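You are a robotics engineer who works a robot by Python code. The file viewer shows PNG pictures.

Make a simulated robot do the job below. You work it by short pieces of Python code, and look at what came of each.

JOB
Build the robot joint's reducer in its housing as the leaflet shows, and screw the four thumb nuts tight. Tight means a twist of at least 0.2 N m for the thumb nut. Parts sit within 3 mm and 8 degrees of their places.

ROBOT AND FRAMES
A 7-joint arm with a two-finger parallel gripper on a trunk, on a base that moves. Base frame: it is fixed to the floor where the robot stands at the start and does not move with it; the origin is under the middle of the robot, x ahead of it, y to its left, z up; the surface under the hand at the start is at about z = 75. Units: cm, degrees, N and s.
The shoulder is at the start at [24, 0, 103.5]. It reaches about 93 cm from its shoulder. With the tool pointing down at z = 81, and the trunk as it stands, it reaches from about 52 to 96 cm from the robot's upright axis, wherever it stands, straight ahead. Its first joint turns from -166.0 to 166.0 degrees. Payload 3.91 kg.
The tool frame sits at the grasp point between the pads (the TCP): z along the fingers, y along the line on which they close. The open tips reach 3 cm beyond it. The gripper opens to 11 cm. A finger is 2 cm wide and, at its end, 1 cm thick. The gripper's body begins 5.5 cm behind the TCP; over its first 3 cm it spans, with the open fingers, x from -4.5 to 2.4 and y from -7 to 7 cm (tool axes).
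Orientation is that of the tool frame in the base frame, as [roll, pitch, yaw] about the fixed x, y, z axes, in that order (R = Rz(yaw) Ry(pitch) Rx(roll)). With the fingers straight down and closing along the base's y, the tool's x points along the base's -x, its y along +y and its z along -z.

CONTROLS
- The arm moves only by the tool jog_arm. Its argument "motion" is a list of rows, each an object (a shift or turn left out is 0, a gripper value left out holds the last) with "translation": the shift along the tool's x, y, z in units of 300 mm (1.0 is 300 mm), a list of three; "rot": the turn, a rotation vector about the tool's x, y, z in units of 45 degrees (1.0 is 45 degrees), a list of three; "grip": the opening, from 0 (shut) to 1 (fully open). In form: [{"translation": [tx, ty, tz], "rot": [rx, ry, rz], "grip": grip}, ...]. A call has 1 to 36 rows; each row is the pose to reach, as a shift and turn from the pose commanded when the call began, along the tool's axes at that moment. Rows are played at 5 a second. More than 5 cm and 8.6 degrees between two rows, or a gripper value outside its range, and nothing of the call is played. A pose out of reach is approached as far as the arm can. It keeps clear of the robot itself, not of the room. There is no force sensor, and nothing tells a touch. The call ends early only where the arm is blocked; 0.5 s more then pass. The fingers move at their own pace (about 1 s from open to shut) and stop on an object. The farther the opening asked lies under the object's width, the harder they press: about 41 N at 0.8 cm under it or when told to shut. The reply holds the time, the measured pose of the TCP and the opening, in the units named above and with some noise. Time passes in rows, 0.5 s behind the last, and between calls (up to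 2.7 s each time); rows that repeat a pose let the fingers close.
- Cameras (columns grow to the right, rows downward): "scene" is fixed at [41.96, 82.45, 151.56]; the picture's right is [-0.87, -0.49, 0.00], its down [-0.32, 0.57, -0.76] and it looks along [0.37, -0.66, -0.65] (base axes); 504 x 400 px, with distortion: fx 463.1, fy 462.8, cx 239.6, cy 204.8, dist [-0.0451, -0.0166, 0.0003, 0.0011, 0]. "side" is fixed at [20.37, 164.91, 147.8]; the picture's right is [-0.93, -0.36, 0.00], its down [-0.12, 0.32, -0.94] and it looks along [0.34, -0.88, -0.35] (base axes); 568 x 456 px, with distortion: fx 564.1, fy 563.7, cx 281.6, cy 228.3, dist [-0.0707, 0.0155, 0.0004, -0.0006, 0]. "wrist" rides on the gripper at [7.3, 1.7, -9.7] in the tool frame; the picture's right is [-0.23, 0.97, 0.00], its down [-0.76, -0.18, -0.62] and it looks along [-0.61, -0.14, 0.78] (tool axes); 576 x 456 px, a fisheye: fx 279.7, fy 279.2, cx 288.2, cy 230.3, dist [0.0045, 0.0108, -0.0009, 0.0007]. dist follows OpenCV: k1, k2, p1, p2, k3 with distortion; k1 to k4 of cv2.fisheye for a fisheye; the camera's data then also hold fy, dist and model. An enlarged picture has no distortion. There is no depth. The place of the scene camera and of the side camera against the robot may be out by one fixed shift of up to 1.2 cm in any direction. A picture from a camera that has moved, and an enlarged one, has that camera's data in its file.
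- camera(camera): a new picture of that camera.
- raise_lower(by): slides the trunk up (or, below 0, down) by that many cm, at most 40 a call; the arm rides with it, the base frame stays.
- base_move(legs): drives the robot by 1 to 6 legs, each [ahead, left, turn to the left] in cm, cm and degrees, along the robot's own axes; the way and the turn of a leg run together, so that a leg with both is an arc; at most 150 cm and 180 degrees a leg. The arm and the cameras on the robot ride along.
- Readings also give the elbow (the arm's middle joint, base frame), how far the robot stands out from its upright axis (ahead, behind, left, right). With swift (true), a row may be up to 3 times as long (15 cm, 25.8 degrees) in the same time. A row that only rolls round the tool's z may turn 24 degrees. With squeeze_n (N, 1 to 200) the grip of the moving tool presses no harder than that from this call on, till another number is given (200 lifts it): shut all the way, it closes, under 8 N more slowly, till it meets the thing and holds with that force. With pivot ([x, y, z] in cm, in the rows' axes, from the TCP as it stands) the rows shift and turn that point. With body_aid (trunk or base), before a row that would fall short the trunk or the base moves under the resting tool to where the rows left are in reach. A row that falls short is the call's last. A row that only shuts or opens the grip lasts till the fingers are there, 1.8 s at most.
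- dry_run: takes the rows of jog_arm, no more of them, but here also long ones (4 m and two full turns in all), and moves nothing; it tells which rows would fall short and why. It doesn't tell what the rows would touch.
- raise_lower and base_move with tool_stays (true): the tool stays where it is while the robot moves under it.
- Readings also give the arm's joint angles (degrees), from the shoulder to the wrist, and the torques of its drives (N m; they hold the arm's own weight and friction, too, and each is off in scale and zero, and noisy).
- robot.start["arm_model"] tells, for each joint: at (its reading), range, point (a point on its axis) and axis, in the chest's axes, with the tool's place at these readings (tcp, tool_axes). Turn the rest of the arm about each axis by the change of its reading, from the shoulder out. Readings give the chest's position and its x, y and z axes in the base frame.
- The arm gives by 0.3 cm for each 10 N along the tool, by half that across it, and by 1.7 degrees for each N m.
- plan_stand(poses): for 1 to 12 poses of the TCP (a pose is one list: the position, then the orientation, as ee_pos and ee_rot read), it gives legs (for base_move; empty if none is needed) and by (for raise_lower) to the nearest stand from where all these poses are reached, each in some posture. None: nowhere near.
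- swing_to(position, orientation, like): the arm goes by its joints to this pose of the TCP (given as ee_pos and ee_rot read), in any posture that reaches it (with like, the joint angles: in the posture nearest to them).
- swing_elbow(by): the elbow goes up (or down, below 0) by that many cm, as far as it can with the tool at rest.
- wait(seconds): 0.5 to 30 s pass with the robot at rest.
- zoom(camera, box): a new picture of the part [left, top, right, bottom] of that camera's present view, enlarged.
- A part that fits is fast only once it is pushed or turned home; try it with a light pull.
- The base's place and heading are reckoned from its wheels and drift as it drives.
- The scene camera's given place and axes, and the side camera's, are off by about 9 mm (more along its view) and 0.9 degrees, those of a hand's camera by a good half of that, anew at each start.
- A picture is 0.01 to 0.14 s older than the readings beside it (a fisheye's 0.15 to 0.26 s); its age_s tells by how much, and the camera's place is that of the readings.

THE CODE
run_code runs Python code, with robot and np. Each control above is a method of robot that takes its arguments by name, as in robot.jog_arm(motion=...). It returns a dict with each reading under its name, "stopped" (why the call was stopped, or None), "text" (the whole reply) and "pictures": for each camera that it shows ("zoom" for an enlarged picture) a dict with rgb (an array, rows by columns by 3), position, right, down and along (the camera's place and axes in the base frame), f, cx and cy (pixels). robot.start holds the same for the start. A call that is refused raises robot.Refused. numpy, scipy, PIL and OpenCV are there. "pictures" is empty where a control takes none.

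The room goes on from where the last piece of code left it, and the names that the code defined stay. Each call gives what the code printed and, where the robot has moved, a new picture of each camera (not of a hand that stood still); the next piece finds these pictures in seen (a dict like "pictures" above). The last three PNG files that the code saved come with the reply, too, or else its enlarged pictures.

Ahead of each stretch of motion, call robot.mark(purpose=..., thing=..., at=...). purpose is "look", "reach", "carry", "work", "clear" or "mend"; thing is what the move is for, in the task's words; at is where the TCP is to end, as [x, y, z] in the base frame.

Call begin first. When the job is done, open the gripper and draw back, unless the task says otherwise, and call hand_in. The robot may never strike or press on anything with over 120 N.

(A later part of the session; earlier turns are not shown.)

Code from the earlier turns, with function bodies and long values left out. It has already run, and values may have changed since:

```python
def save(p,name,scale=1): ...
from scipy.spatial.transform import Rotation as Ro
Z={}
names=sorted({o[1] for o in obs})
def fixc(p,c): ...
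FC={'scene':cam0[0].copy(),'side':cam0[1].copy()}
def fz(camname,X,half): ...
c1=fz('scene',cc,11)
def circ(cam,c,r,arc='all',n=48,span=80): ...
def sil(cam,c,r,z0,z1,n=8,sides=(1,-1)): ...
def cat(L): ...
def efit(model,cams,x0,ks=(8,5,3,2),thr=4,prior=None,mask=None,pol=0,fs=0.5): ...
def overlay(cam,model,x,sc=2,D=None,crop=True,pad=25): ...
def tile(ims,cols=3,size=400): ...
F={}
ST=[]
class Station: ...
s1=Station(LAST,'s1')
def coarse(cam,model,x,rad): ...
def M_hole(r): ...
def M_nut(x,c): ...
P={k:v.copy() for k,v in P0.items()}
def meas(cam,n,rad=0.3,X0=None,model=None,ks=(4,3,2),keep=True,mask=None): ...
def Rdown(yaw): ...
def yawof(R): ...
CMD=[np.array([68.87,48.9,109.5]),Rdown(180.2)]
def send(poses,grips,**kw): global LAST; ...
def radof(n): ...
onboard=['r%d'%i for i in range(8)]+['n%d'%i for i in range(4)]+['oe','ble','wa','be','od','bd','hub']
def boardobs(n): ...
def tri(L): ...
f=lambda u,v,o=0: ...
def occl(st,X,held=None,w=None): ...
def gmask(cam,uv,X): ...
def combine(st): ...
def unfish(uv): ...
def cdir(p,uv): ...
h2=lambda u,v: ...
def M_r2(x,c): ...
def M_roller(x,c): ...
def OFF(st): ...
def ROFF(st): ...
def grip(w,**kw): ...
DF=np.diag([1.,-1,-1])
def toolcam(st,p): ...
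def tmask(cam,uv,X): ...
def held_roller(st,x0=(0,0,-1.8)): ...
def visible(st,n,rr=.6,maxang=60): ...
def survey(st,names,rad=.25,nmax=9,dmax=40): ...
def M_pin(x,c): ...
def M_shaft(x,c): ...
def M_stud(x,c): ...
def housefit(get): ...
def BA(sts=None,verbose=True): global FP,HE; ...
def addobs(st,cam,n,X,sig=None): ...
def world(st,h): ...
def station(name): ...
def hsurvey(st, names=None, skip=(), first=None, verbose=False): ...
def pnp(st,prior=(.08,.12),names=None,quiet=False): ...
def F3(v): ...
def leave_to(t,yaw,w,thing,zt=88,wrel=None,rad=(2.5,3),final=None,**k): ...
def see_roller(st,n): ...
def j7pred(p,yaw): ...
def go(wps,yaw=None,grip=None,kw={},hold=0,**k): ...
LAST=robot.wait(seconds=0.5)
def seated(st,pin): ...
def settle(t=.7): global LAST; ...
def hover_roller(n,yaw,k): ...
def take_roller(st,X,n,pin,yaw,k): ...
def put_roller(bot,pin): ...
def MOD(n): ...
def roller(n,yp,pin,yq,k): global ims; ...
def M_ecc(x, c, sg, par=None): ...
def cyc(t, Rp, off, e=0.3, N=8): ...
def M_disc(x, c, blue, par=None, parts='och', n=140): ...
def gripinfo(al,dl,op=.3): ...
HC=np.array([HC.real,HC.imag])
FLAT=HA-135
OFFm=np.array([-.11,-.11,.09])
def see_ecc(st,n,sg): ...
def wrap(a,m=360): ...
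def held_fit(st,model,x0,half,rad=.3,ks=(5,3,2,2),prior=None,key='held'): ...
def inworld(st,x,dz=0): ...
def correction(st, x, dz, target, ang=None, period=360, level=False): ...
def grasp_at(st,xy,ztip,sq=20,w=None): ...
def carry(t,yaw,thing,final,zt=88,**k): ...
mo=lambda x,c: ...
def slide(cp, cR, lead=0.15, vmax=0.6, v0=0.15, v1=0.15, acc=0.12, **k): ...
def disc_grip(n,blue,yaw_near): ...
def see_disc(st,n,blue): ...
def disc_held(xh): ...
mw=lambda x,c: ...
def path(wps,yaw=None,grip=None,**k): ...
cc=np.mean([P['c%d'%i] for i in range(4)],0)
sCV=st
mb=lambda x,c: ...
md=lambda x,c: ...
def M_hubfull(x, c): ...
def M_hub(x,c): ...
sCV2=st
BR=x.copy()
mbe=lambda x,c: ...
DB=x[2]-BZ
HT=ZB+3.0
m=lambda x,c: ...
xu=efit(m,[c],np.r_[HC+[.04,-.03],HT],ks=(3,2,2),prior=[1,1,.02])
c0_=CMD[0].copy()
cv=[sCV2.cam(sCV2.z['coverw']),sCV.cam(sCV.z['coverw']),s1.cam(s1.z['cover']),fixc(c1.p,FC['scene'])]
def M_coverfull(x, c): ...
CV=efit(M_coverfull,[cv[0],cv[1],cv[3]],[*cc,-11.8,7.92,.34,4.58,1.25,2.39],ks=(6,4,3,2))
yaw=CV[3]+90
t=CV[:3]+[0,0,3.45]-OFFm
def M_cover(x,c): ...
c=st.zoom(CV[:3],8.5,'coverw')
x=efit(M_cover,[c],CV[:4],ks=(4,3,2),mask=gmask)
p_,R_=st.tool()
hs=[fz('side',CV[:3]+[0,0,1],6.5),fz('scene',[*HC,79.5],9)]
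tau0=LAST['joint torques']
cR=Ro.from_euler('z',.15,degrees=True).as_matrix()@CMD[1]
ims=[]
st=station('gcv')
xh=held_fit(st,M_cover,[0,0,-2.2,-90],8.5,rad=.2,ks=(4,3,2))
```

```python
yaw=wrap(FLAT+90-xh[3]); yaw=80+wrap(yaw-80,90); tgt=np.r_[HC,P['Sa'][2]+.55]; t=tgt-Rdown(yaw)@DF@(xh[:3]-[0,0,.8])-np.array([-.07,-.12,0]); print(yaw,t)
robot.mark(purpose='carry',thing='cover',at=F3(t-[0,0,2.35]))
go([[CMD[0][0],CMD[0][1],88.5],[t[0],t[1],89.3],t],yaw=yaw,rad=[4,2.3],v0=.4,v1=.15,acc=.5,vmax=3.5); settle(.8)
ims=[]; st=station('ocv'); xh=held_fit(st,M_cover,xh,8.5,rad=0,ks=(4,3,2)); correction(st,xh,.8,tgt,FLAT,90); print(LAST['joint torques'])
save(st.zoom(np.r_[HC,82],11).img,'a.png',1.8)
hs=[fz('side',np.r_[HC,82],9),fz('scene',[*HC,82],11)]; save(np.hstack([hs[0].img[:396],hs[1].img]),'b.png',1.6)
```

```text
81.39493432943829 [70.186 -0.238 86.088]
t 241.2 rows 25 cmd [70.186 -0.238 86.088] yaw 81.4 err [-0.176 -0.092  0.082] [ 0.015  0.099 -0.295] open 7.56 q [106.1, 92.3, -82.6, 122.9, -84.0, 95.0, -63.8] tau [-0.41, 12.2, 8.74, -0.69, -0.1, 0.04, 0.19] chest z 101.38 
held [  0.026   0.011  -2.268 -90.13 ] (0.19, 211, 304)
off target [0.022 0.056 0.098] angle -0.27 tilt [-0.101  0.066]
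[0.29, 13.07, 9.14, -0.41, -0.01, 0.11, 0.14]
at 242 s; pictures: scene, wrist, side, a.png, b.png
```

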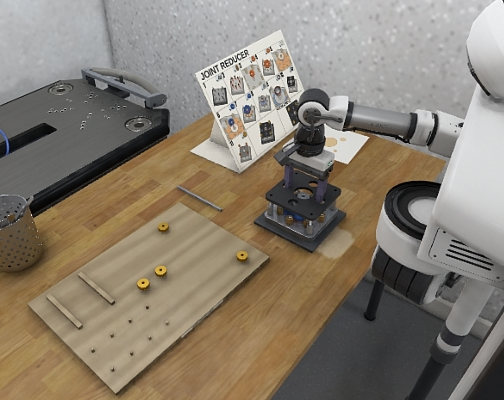

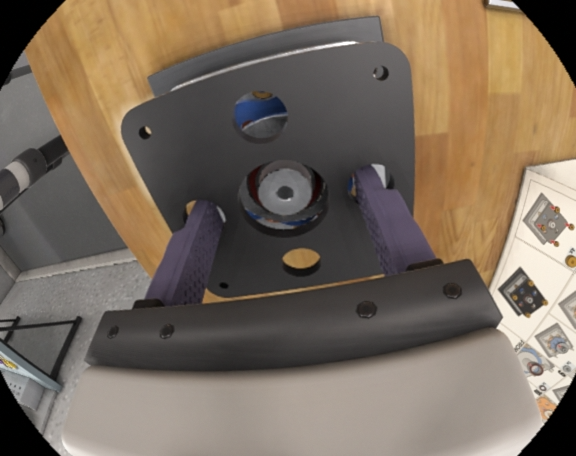

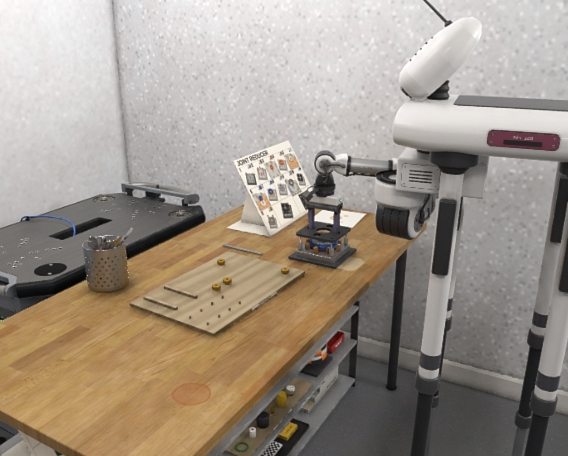

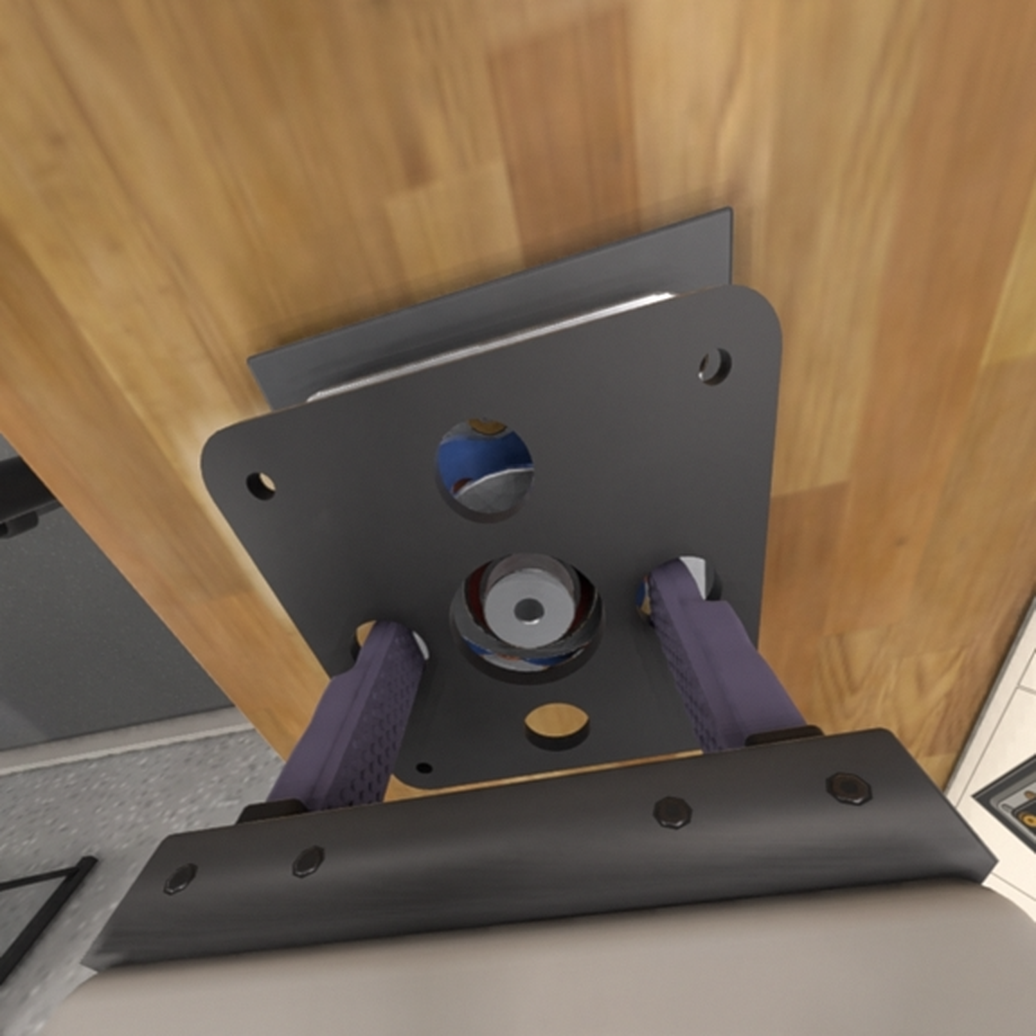

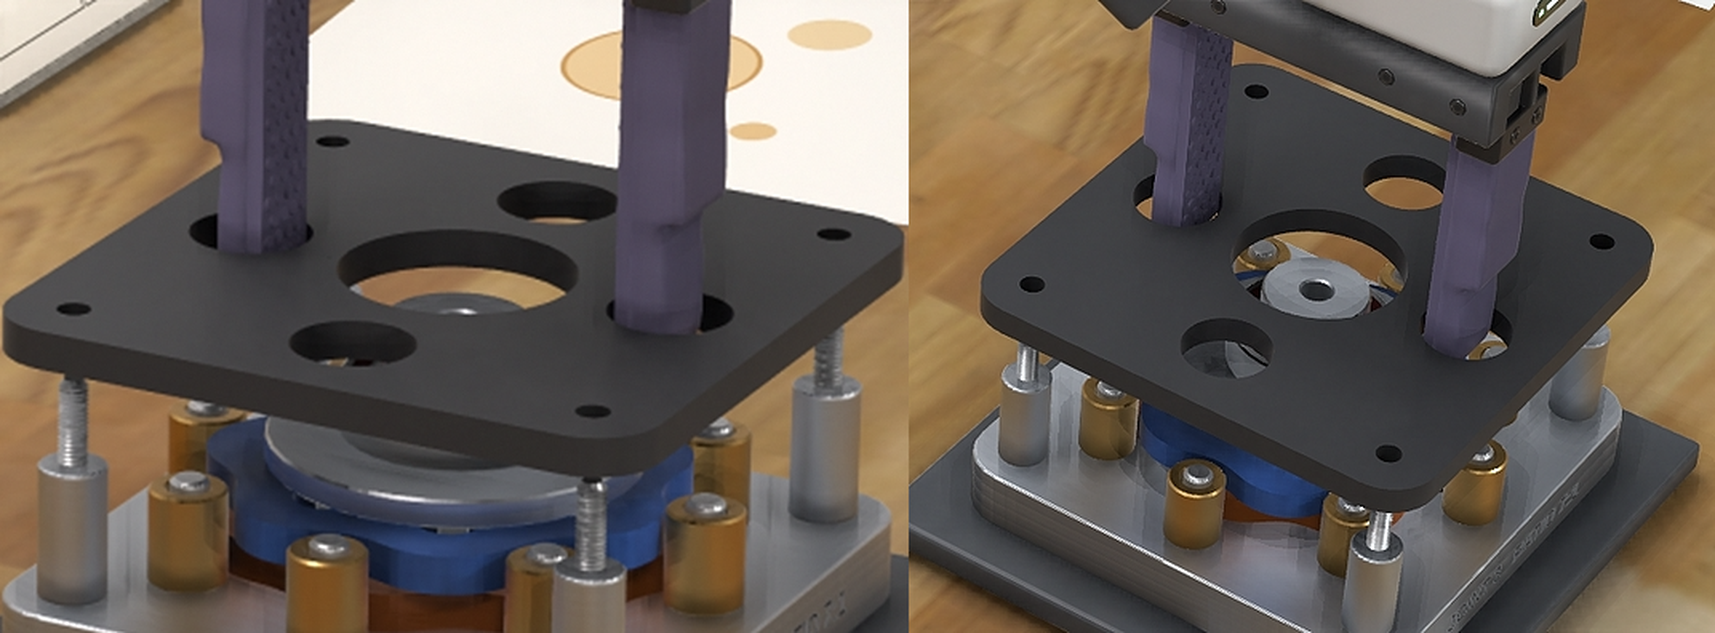

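```python
def M_pinf(x,c):
    p=np.array(x[:3]); return cat([circ(c,p-[0,0,.12],.397,'near',span=85),circ(c,p-[0,0,.0],.28,'far',span=50),sil(c,p,.397,p[2]-1.5,p[2]-.3,n=10)])
def M_post(x,c):
    p=np.array(x[:3]); return cat([circ(c,p,.197,'far',span=70,n=32),sil(c,p,.7,p[2]-4,p[2]-2.1,n=12),circ(c,p-[0,0,1.87],.7,'near',span=80)])
ims=[]; LOC={}
for cn_,pics in(('scene',[Z['s_h'],F['sh'][0].p,F['Sd'][0].p,F['p5'][0].p]),('side',[Z['d_h'],F['sh'][1].p,F['Sd'][1].p,F['p5'][1].p])):
    D_=[]
    for p in pics:
        c=fixc(p,FC[cn_])
        for n in ['p0','p1','p2','p3','p5','p6','p7','Sa','Sb','Sc','Sd']:
            u=c.proj(P[n]); u2=c.proj(P[n]-[0,0,2])
            if min(u.min(),u2.min())<25 or max(u[0],u2[0])>c.img.shape[1]-25 or u2[1]>c.img.shape[0]-10: continue
            X=meas(c,n,0,model=M_pinf if n[0]=='p' else M_post,ks=(3,2,2),keep=len(ims)<8 and p is pics[1])
            if efit.q[0]<.6: D_.append((n[0],(c.proj(X)-c.proj(P[n]))/c.f*np.linalg.norm(P[n]-c.C)))
    for k in 'pS': 
        d=np.array([v for kk,v in D_ if kk==k]); print(cn_,k,len(d),'image offset cm',np.median(d,0),d.std(0))
    LOC[cn_]=np.median([v for _,v in D_],0)
def lc(c,cn_):
    c=fixc(c.p,FC[cn_]); c.C=c.C-c.R@np.r_[LOC[cn_],0]; return c
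def cover_fixed():
    cs=[lc(fz('side',np.r_[HC,82.5],8.5),'side'),lc(fz('scene',[*HC,82.5],10),'scene')]
    def m(x,c):
        L=[circ(c,x[:3],CV[8],(-70,250),n=64)]
        for k in range(4):
            a=np.radians(x[3]+90*k+45); L.append(circ(c,[x[0]+CV[4]*np.cos(a),x[1]+CV[4]*np.sin(a),x[2]],CV[5],n=24))
        for k in(1,3):
            a=np.radians(x[3]+90*k); L.append(circ(c,[x[0]+CV[6]*np.cos(a),x[1]+CV[6]*np.sin(a),x[2]],CV[7],n=40))
        return cat(L)
    X,a=inworld(st,xh); y=efit(m,cs,np.r_[X,FLAT+90+wrap(a-FLAT,90)],ks=(4,3,2)); print('cover by the fixed cameras',y[:2]-HC,'bottom over tips',y[2]-.8-P['Sa'][2],'angle',wrap(y[3]-FLAT,90),efit.q); return y,cs,m
y,cs,m=cover_fixed()
mh=lambda x,c:cat([circ(c,[x[0],x[1],HT],.494,n=32),circ(c,[x[0],x[1],HT],1.432,(-60,60))])
print('hub, scene',efit(mh,[cs[1]],HC,ks=(3,2))-HC,efit.q)
c=st.zoom(np.r_[HC,HT],2.2,'hubtop'); mh=lambda x,c:cat([circ(c,[x[0],x[1],HT],.494,n=32),circ(c,[x[0],x[1],HT],1.432)]); hu=coarse(c,lambda x,c:mh(x,c),np.r_[HC,HT],.2); hu=efit(mh,[c],hu[:2],ks=(3,2)); print('hub - cover, wrist',hu-inworld(st,xh)[0][:2],efit.q)
save(tile([overlay(c,mh,hu),overlay(cs[0],m,y),overlay(cs[1],m,y)],3,560),'a.png'); save(tile(ims,8,200),'b.png')
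```

```text
scene p 10 image offset cm [ 0.035 -0.044] [0.008 0.008]
scene S 5 image offset cm [ 0.032 -0.047] [0.009 0.001]
side p 20 image offset cm [ 0.034 -0.042] [0.011 0.003]
side S 8 image offset cm [ 0.031 -0.043] [0.012 0.007]
cover by the fixed cameras [-0.027  0.072] bottom over tips 0.6467693710263376 angle -0.24500528240935182 (0.16, 441, 464)
hub, scene [-0.029  0.006] (0.26, 28, 48)
hub - cover, wrist [ 0.018 -0.093] (0.51, 68, 80)
at 242 s; pictures: a.png, b.png
```

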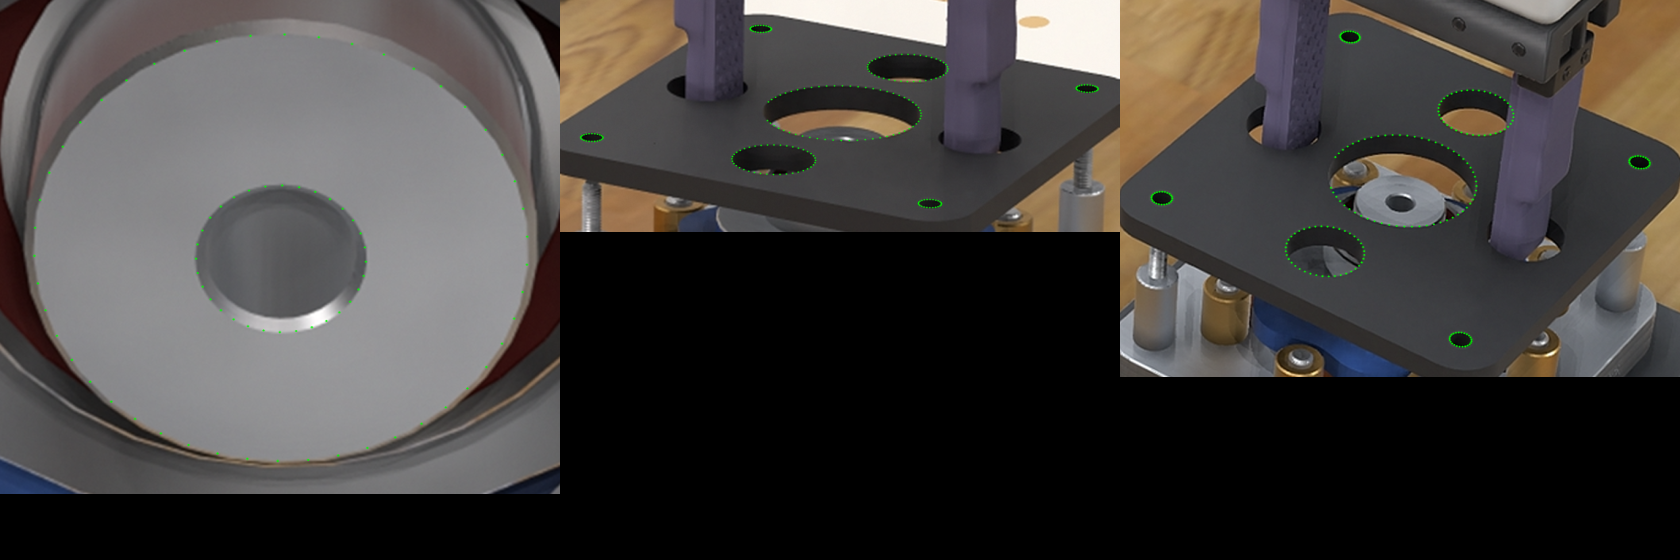

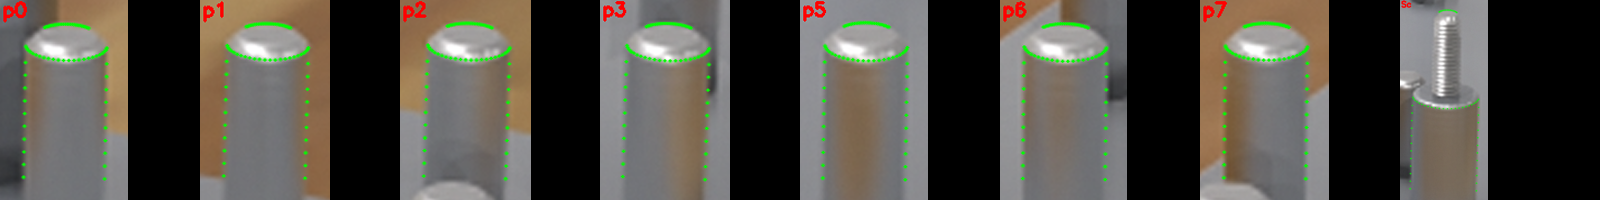

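```python
cR=Ro.from_euler('z',.2,degrees=True).as_matrix()@CMD[1]; c0_=CMD[0].copy()
send([(c0_+[.01,-.045,-.2],cR),(c0_+[.01,-.045,-.4],cR),(c0_+[.01,-.045,-.5],cR)],[None]*3); settle(.5)
def cover_check():
    global st,xh
    st=station('ocv'); ST.remove(st); xh=held_fit(st,M_cover,xh,8.5,rad=0,ks=(4,3,2)); y,cs,m=cover_fixed(); print(LAST['joint torques']); return y,cs
y,cs=cover_check()
c=st.zoom(np.r_[HC,HT],2.2,'hubtop'); hu=coarse(c,lambda x,c:mh(x,c),np.r_[HC,HT],.2); hu=efit(mh,[c],hu[:2],ks=(3,2)); print('hub - cover, wrist',hu-inworld(st,xh)[0][:2],efit.q)
save(st.zoom(P['Sd']+[0,0,.8],.9,minh=20).img,'a.png',.7)
```

```text
t 242.8 rows 3 cmd [70.196 -0.283 85.588] yaw 81.6 err [-0.136 -0.057  0.112] [0.015 0.099 0.005] open 7.56 q [106.1, 92.0, -83.2, 122.9, -84.6, 94.7, -64.2] tau [0.12, 12.53, 9.16, -0.12, -0.06, 0.03, 0.11] chest z 101.38 
held [  0.031   0.01   -2.271 -90.124] (0.18, 217, 304)
cover by the fixed cameras [-0.01   0.047] bottom over tips 0.1753178414186749 angle 0.25460616189525354 (0.16, 431, 464)
[0.43, 12.87, 8.71, -0.27, 0.01, 0.14, 0.16]
hub - cover, wrist [-0.005 -0.091] (0.6, 66, 80)
at 243 s; pictures: scene, wrist, side, a.png
```

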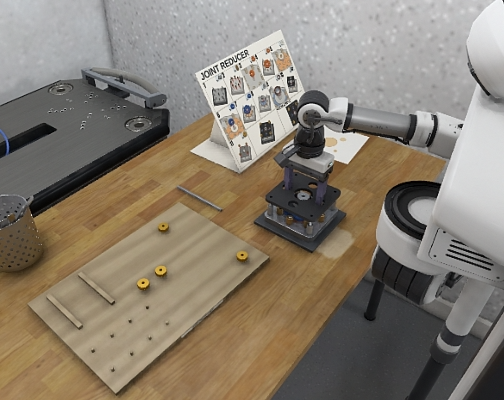

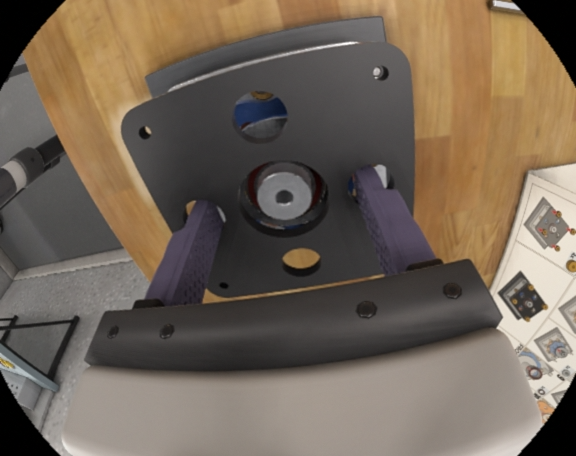

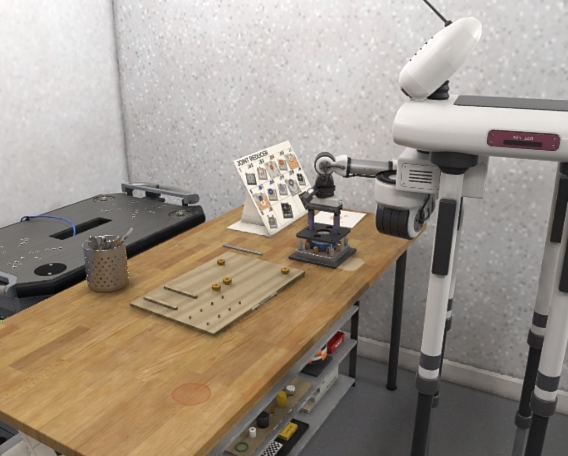

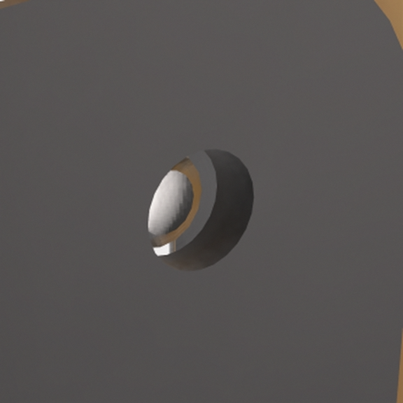

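```python
c0_=CMD[0].copy(); tau0=LAST['joint torques'][2]
send([(c0_+[0,-.04,-z_],CMD[1]) for z_ in(.08,.22,.42,.65)],[None]*4); settle(.5)
y,cs=cover_check(); print('load',(tau0-LAST['joint torques'][2])/.36)
save(st.zoom(np.r_[HC,HT-1],3,minh=20).img,'a.png')
```

```text
t 244.4 rows 4 cmd [70.196 -0.323 84.938] yaw 81.6 err [-0.146 -0.107  0.122] [ 0.015  0.099 -0.095] open 7.56 q [106.1, 91.6, -84.1, 122.9, -85.4, 94.2, -64.3] tau [0.76, 12.83, 8.92, -0.31, -0.23, 0.08, 0.12] chest z 101.37 
held [  0.029   0.007  -2.271 -90.157] (0.19, 202, 304)
cover by the fixed cameras [ 0.024 -0.046] bottom over tips -0.5327809821349376 angle 0.13410298103855212 (0.14, 416, 464)
[0.33, 12.6, 9.35, -0.44, -0.19, 0.11, 0.09]
load -1.7777777777777746
at 245 s; pictures: scene, wrist, side, a.png
```

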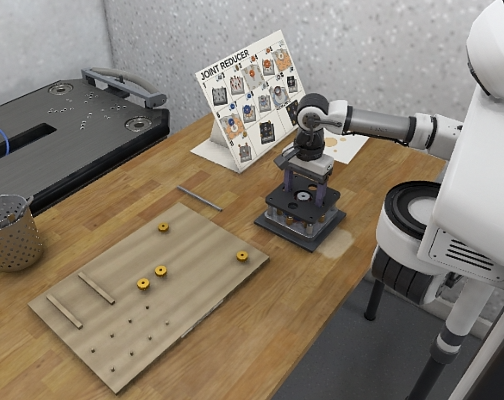

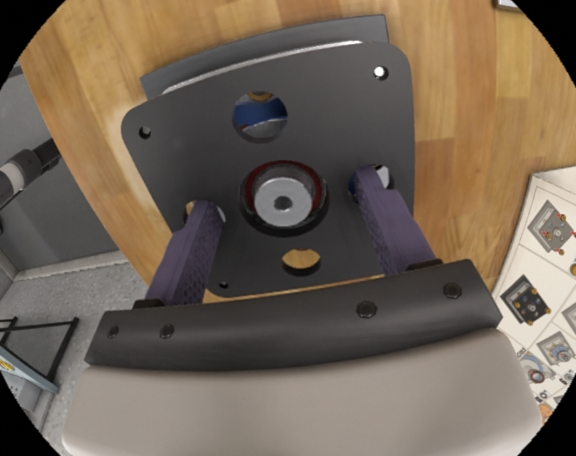

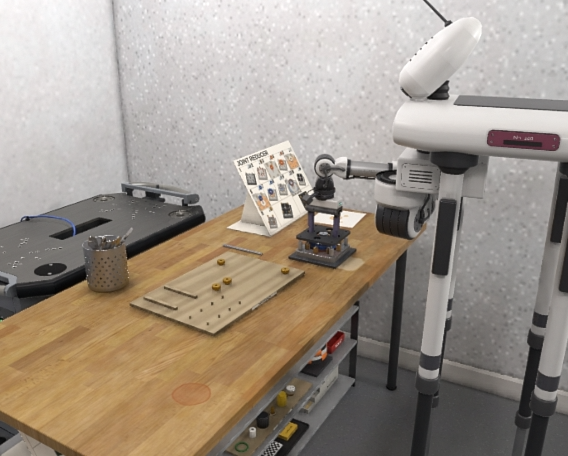

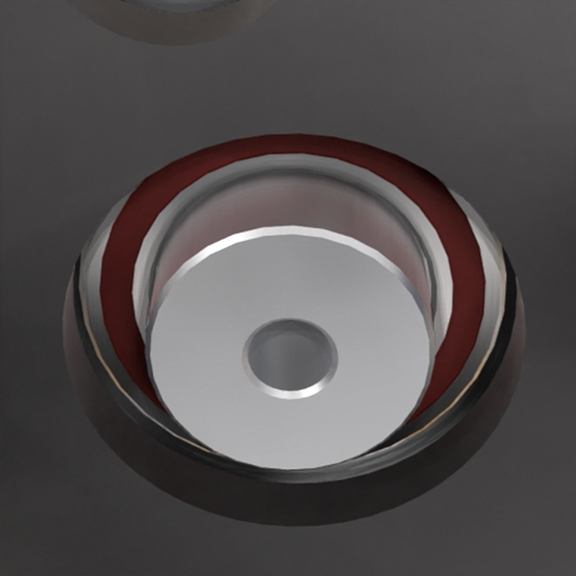

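```python
c=st.zoom(np.r_[HC,HT-1.2],2.8,'be'); zb=HT-2.396+DB
m=lambda x,c:cat([circ(c,[x[0],x[1],zb],BR[3],(-100,100),n=64),circ(c,[x[0],x[1],zb],BR[4],(50,110),n=100),circ(c,[x[0],x[1],zb],BR[4],(-110,-50),n=100)])
b_=coarse(c,m,np.r_[HC,zb],.2); b_=efit(m,[c],b_[:2],ks=(3,2)); d=b_-inworld(st,xh)[0][:2]; print('bearing - cover',d,efit.q)
d=np.clip(d*.5,-.03,.03); c0_=CMD[0].copy(); tau0=8.95
send([(c0_+[d[0],d[1],-z_],CMD[1]) for z_ in(.1,.24,.4,.55)],[None]*4); print('load',(tau0-LAST['joint torques'][2])/.36)
if tau0-LAST['joint torques'][2]<1.6:
    send([(c0_+[d[0],d[1],-z_],CMD[1]) for z_ in(.8,1.05,1.25,1.36)],[None]*4)
settle(.5); y,cs=cover_check(); print('load',(tau0-LAST['joint torques'][2])/.36); save(cs[0].img,'a.png',1.6)
```

```text
bearing - cover [-0.052 -0.068] (0.75, 40, 67)
t 246.0 rows 4 cmd [70.17  -0.353 84.388] yaw 81.6 err [-0.12  -0.107  0.132] [ 0.311  0.055 -0.195] open 7.56 q [106.2, 91.1, -84.7, 122.8, -85.9, 93.8, -64.4] tau [1.65, 13.0, 8.45, -1.28, -0.93, 0.41, -0.06] chest z 101.38 
load 1.3888888888888888
t 247.0 rows 4 cmd [70.17  -0.353 83.578] yaw 81.6 err [-0.01  -0.167  0.242] [ 0.114  0.084 -0.195] open 7.56 q [106.2, 90.7, -85.6, 123.1, -86.9, 93.3, -64.2] tau [0.74, 13.49, 7.34, -0.4, -0.61, 0.67, 0.05] chest z 101.38 
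held [  0.033   0.02   -2.265 -90.239] (0.5, 149, 304)
cover by the fixed cameras [-0.019 -0.023] bottom over tips -1.7714938806865632 angle 0.07268740776027016 (0.32, 316, 464)
[1.5, 12.43, 7.92, -0.69, -0.24, 0.46, 0.01]
load 2.8611111111111094
at 248 s; pictures: scene, wrist, side, a.png
```

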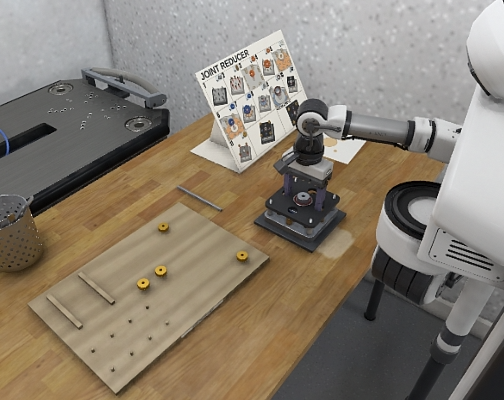

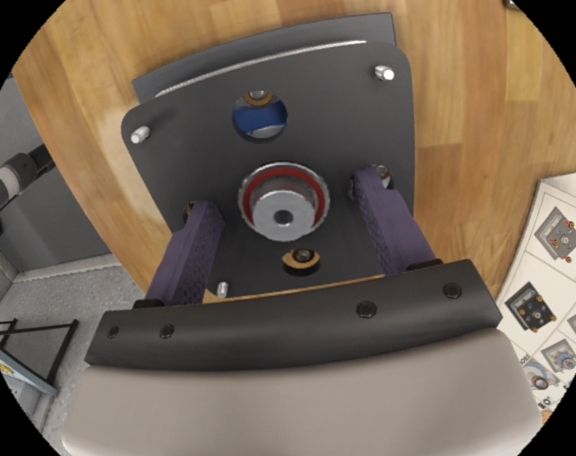

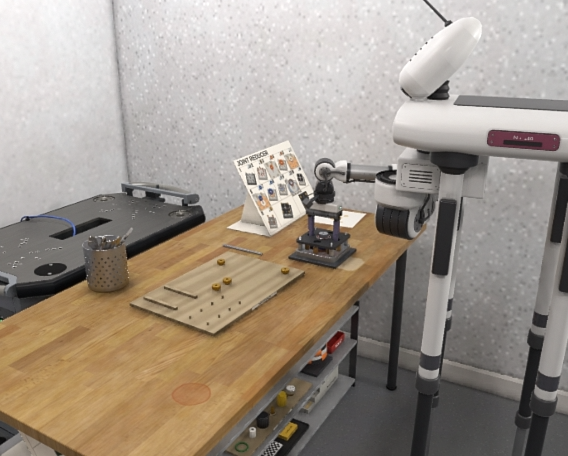

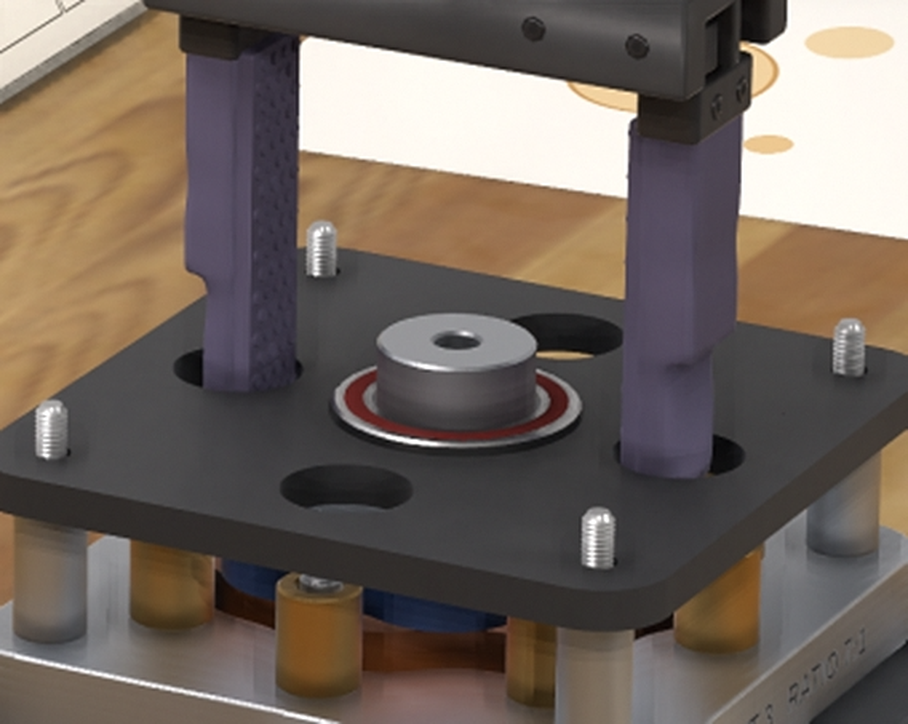

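```python
COV=y.copy(); ims=[]
yaw=184; n='n0'; t=P[n]+[0,0,3.7]-OFFm; print(j7pred(P[n],yaw),j7pred(P['Sd'],yaw))
robot.mark(purpose='clear',thing='cover',at=F3([CMD[0][0],CMD[0][1],88])); grip(8.2)
robot.mark(purpose='reach',thing='thumb nut 1',at=F3(t-[0,0,1.5]))
go([[CMD[0][0],CMD[0][1],89],[t[0],t[1],87],t],yaw=yaw,grip=3.5,rad=[2.3,3],v0=.3,v1=.15,acc=.6,yspan=(.2,.9),gspan=(.4,.8)); settle(.5)
def see_nut(st,n):
    c=st.zoom(P[n]-[0,0,.3],2,n); x=coarse(c,M_nut,P[n],.4); x=efit(M_nut,[c],x,ks=(5,3,2),mask=gmask,prior=[1,1,.1]); print(n,'seen - map',x-P[n],efit.q); ims.append(overlay(c,M_nut,x,crop=False)); return x
st=station('hn0'); X=see_nut(st,n); save(ims[-1],'a.png',.7)
hs=[lc(fz('side',np.r_[HC,80.5],9),'side'),lc(fz('scene',[*HC,80.5],10.5),'scene')]; save(np.hstack([hs[0].img[:396],hs[1].img]),'b.png',1.6)
m=lambda x,c:cat([circ(c,[x[0]+CV[6]*np.cos(np.radians(x[3]+90*k)),x[1]+CV[6]*np.sin(np.radians(x[3]+90*k)),x[2]],CV[7],n=40) for k in range(4)])
COV=efit(m,hs,COV,ks=(4,3,2)); print('cover',COV[:2]-HC,COV[2]-P['Sa'][2],wrap(COV[3]-FLAT,90),efit.q)
```

```text
-131.30349886677772 -158.22538321037896
t 248.5 rows 1 cmd [70.17  -0.353 83.578] yaw 81.6 err [-0.15  -0.177  0.102] [ 0.114  0.084 -0.195] open 8.17 q [106.2, 90.6, -85.9, 123.1, -87.1, 93.2, -64.2] tau [0.42, 12.3, 8.43, 0.33, -0.03, 0.09, 0.15] chest z 101.38 
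t 253.8 rows 25 cmd [75.995 19.856 81.319] yaw 184.0 err [-0.045 -0.016  0.021] [-0.206  0.086 -0.1  ] open 3.47 q [79.4, 87.8, -87.7, 132.3, -90.1, 93.4, -130.8] tau [0.43, 11.33, 7.85, 0.51, -0.1, 0.1, 0.2] chest z 100.98 
n0 seen - map [-0.089  0.007  0.078] (0.13, 72, 72)
cover [-0.024 -0.039] -1.0006822003525428 0.01434101862918169 (0.16, 293, 320)
at 254 s; pictures: scene, wrist, side, a.png, b.png
```

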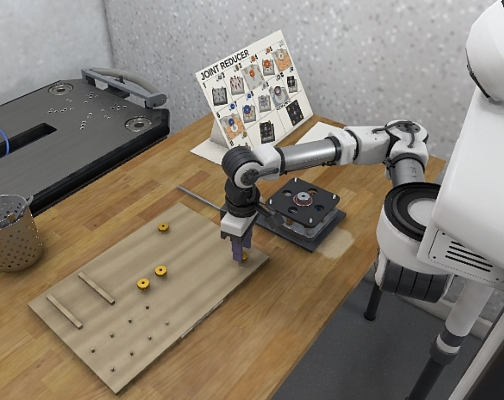

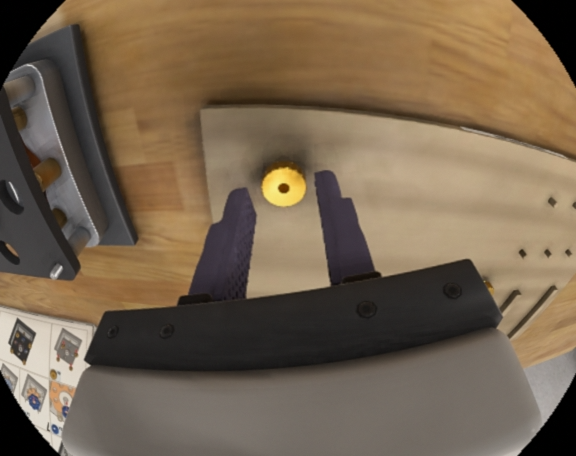

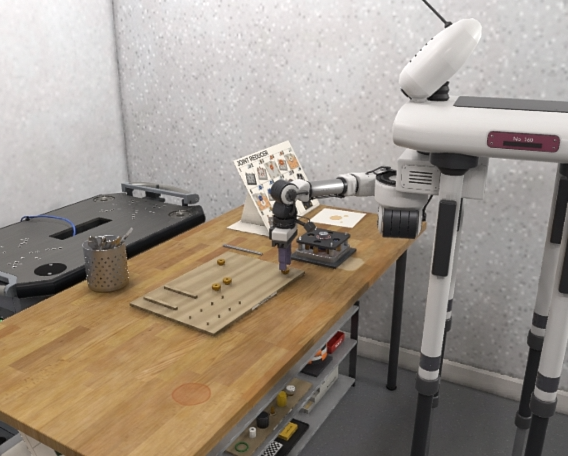

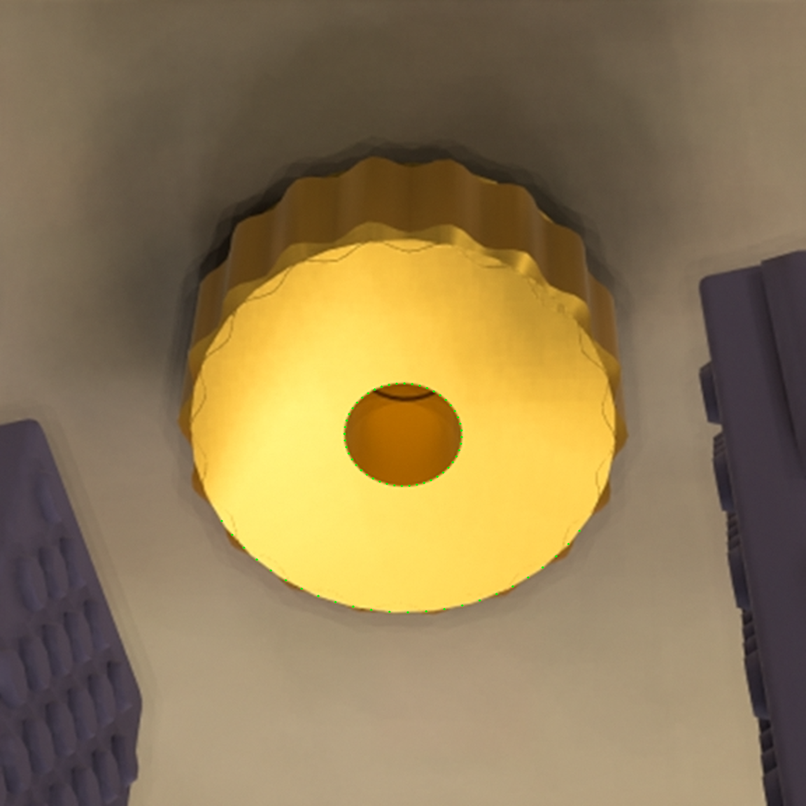

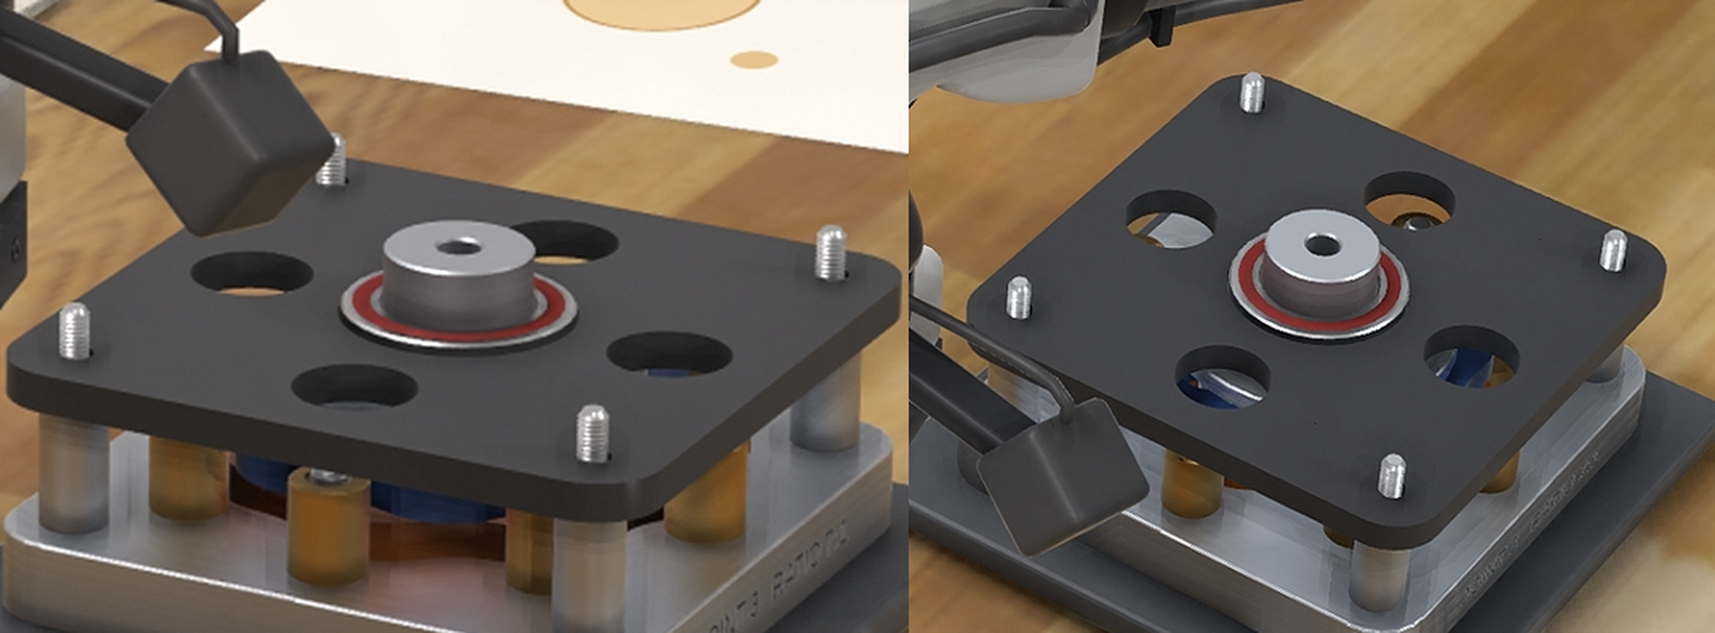

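```python
rr=[]
for s_ in ST:
    for k in('n0','n1','n2','n3'):
        if k in s_.z and len(s_.obs)>=3 and np.linalg.norm(s_.pose()[0]-P[k])<19:
            c=s_.cam(s_.z[k]); m=lambda x,c:cat([circ(c,[x[0],x[1],P[k][2]],x[2]),circ(c,[x[0],x[1],P[k][2]],x[3],'far',span=70)]); y=efit(m,[c],[*P[k][:2],.333,1.204],ks=(3,2),mask=gmask); rr.append(y[2:])
rr=np.array(rr); print(np.median(rr,0),rr.std(0),len(rr)); NR=np.median(rr,0)
def M_nut(x,c): return cat([circ(c,x[:3],NR[0]),circ(c,x[:3],NR[1],'far',span=80,n=80)])
CT=COV[2]; WN=[]
for k in range(4):
    a=np.radians(COV[3]+90*k); P['w%d'%k]=np.r_[COV[:2]+CV[6]*np.array([np.cos(a),np.sin(a)]),CT]; WN.append('w%d'%k)
_MOD2=MOD
def MOD(n): return M_hole(CV[7]) if n in WN else _MOD2(n)
STUDS=['Sa','Sb','Sc','Sd']; FREE=list(STUDS)
def csurvey(st,skip=()):
    names=[n for n in FREE+WN if n not in skip and visible(st,n,.25 if n[0]=='S' else .9,64)]
    for n in names: st.zoom(P[n],1.9,n,minh=36)
    for it in range(3):
        st.obs=[]
        for n in names:
            c=st.cam(st.z[n]); X=meas(c,n,[.3,.06,0][it],mask=gmask,ks=(4,3,2) if it<2 else (2,2),keep=it==2)
            if efit.q[0] is not None and efit.q[1]>.3*efit.q[2] and efit.q[0]<.6: addobs(st,c,n,X,sig=.006 if n[0]=='S' else .02)
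        pnp(st,quiet=it<2)
    print([o[0] for o in st.obs])
def take_nut(st,n,stud,yaw,k):
    global xh
    X=see_nut(st,n); d=X[:2]-.3*(OFFm[:2]-(st.tool()[0]-st.cmd[0]-(X-P[n]))[:2])
    grasp_at(st,d,X[2]-.95,sq=15); onboard.remove(n)
    st=station('g'); ST.remove(st); xh=held_fit(st,M_nut,[0,0,-2.05],2); assert 2.3<LAST['opening']<2.7 and efit.q[1]>50
    tgt=P[stud]+[0,0,.4]; t=tgt-Rdown(yaw)@DF@(xh-[0,0,1.5])-np.array([-.08,-.11,.06])
    robot.mark(purpose='carry',thing='thumb nut %d'%k,at=F3(t-[0,0,.6])); assert abs(j7pred(t,yaw))<166
    go([[CMD[0][0],CMD[0][1],88],[t[0],t[1],89],t],yaw=yaw,rad=[4,2.2],v1=.15); settle(.6)
    st=station('o'+stud); xh=held_fit(st,M_nut,xh,2,rad=0); st.held=[([-1.3,-1.3,2],[1.3,1.3,3.2])]; csurvey(st,skip=[stud]); correction(st,xh,1.5,P[stud]); return st
ims=[]; st=take_nut(st,'n0','Sd',186,1); save(tile(ims,4,300),'a.png'); print(LAST['text'])
```

```text
[0.336 1.21 ] [0.001 0.002] 8
n0 seen - map [-0.042 -0.002 -0.005] (0.09, 88, 88)
down [-0.04  -0.021 -1.601]
t 257.0 rows 6 cmd [75.954 19.835 79.718] yaw 184.0 err [-0.094 -0.085  0.152] [-0.206  0.086 -0.1  ] open 2.48 q [79.5, 86.9, -90.0, 132.3, -92.3, 92.4, -130.9] tau [0.39, 11.51, 7.89, 0.62, -0.03, 0.15, 0.15] chest z 100.98 
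held [ 0.048 -0.    -2.097] (0.1, 77, 88)
t 259.4 rows 10 cmd [76.625  4.474 86.407] yaw 186.0 err [-0.165 -0.204  0.113] [ 0.209 -0.079 -0.1  ] open 2.48 q [93.2, 92.3, -81.5, 118.3, -83.7, 96.3, -160.0] tau [0.23, 13.18, 8.57, -0.25, -0.07, 0.04, 0.12] chest z 100.75 
held [ 0.037  0.006 -2.119] (0.08, 76, 88)
oSd d [ 0.05   0.001  0.006 -0.004 -0.038 -0.026] n 2 rms 0.50 [] OFF [-0.008 -0.18   0.101] [ 0.213 -0.069 -0.134]
['Sa', 'w3']
off target [ 0.088 -0.061  0.419] angle None tilt [0.069 0.213]
time_s: 260.0
ee_pos: [76.47, 4.27, 86.52]
ee_rot: [179.8, 0.1, -174.1]
opening: 2.48
joint angles: [93.2, 92.3, -81.5, 118.3, -83.7, 96.3, -160.0]
joint torques: [0.26, 13.58, 8.81, -0.35, -0.01, 0.1, 0.14]
elbow: [42.92, -8.4, 102.63]
trunk travel left (down, up): [-52.6, 15.7]
robot x, y, heading: [17.34, 27.94, 0.2]
stands out: [64.1, 34.0, 34.0, 42.6]
chest position: [31.29, 27.85, 100.75]
chest axes: [[1.0, 0.003, 0.0], [-0.003, 1.0, 0.0], [0.0, 0.0, 1.0]]
at 260 s; pictures: scene, wrist, side, a.png
```

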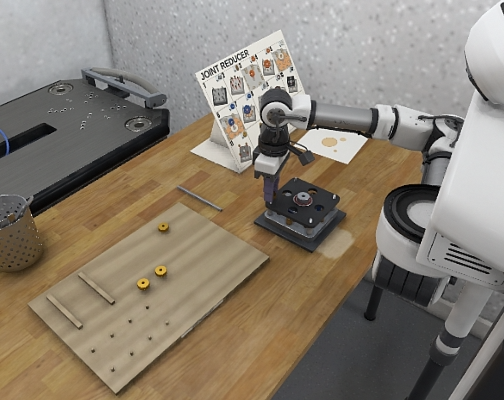

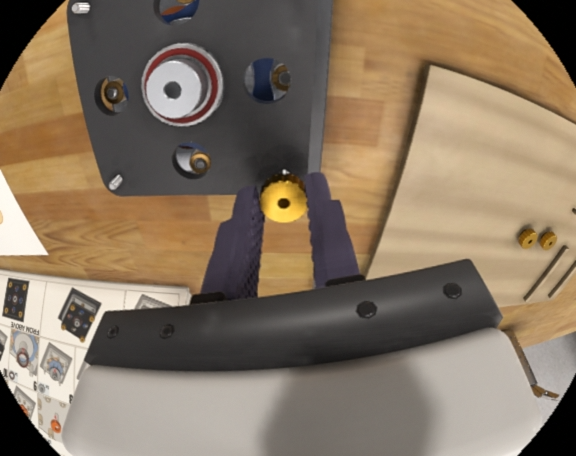

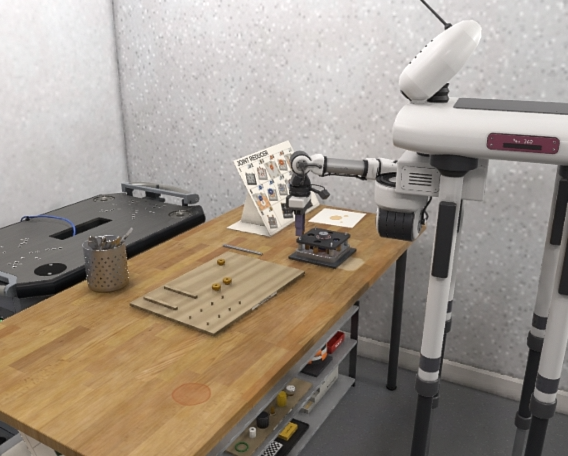

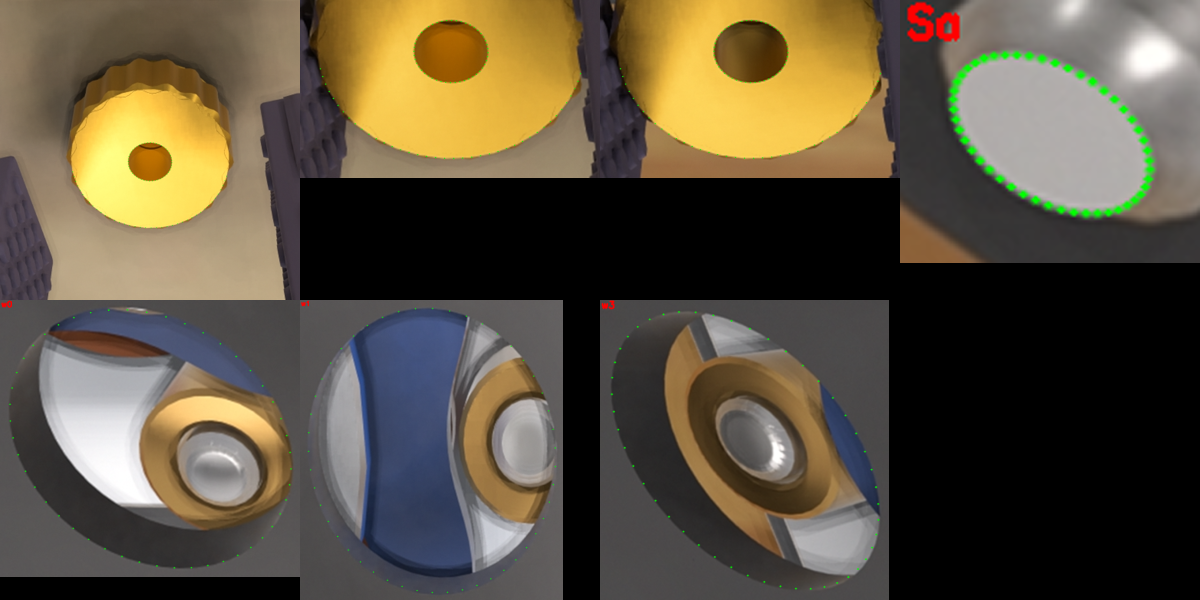

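```python
import inspect
import PIL.Image as I
print(LOC)
a=lc(fz('side',P['Sd']+[0,0,.5],3),'side'); b=lc(fz('scene',P['Sd']+[0,0,.5],3),'scene')
w=robot.camera(camera='wrist')['pictures']['wrist']['rgb']
I.fromarray(a.p['rgb']).save('a.png'); I.fromarray(b.p['rgb']).save('b.png'); I.fromarray(w).save('w.png')
```

```text
{'scene': array([ 0.035, -0.046]), 'side': array([ 0.033, -0.042])}
at 260 s; pictures: a.png, b.png, w.png
```

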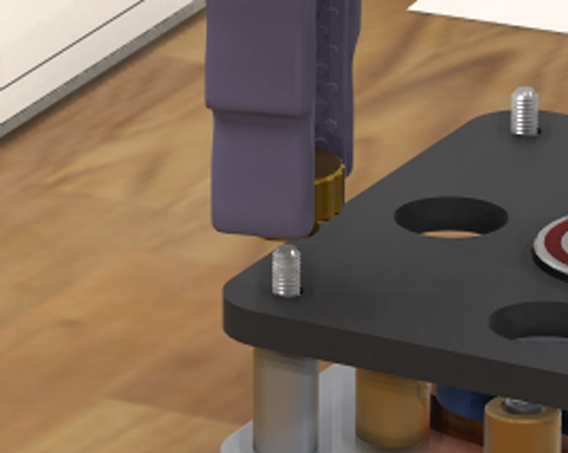

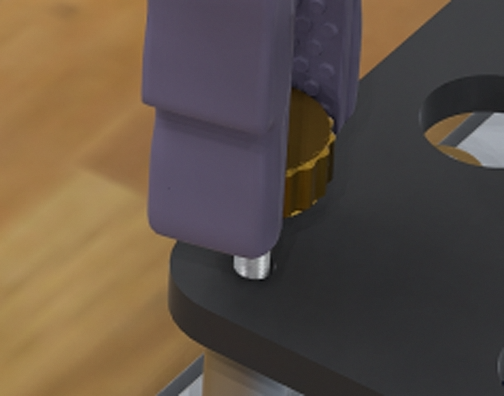

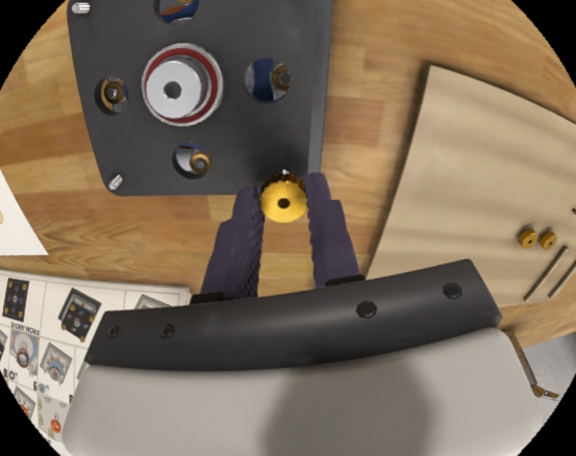

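```python
ims=[]
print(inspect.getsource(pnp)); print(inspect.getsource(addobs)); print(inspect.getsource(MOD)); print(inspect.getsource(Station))
print(HT,CT,HC,COV)
st2=station('oSd2'); st2.held=[([-1.3,-1.3,2],[1.3,1.3,3.2])]
xh=held_fit(st2,M_nut,xh,2,rad=0)
names=['Sa','Sb','Sc','w0','w1','w2','w3','p1','p3','p5','p7']
for n in names:
    print(n,P[n],visible(st2,n,.25,68),st2.fish(P[n]))
```

```text
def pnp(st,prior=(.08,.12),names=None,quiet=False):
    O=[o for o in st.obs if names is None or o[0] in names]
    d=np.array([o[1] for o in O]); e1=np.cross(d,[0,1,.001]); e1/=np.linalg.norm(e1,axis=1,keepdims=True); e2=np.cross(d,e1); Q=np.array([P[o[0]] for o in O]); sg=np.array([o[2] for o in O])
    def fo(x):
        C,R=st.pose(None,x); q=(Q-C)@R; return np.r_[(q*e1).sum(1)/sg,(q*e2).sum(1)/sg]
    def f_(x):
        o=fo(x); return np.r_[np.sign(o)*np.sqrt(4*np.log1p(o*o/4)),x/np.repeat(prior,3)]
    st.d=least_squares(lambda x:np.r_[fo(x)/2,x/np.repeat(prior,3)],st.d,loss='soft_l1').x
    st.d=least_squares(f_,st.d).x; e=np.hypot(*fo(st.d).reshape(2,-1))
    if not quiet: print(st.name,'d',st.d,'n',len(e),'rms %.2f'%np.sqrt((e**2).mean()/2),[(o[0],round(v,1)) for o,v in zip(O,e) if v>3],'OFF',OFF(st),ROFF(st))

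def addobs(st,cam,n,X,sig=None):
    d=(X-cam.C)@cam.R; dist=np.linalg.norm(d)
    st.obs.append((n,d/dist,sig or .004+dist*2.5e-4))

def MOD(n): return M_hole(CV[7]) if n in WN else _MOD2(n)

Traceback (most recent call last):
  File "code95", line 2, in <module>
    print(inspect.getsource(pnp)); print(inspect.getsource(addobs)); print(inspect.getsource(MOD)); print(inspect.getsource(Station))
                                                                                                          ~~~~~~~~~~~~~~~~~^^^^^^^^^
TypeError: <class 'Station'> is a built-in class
at 260 s; pictures: none, as the robot has not moved
```

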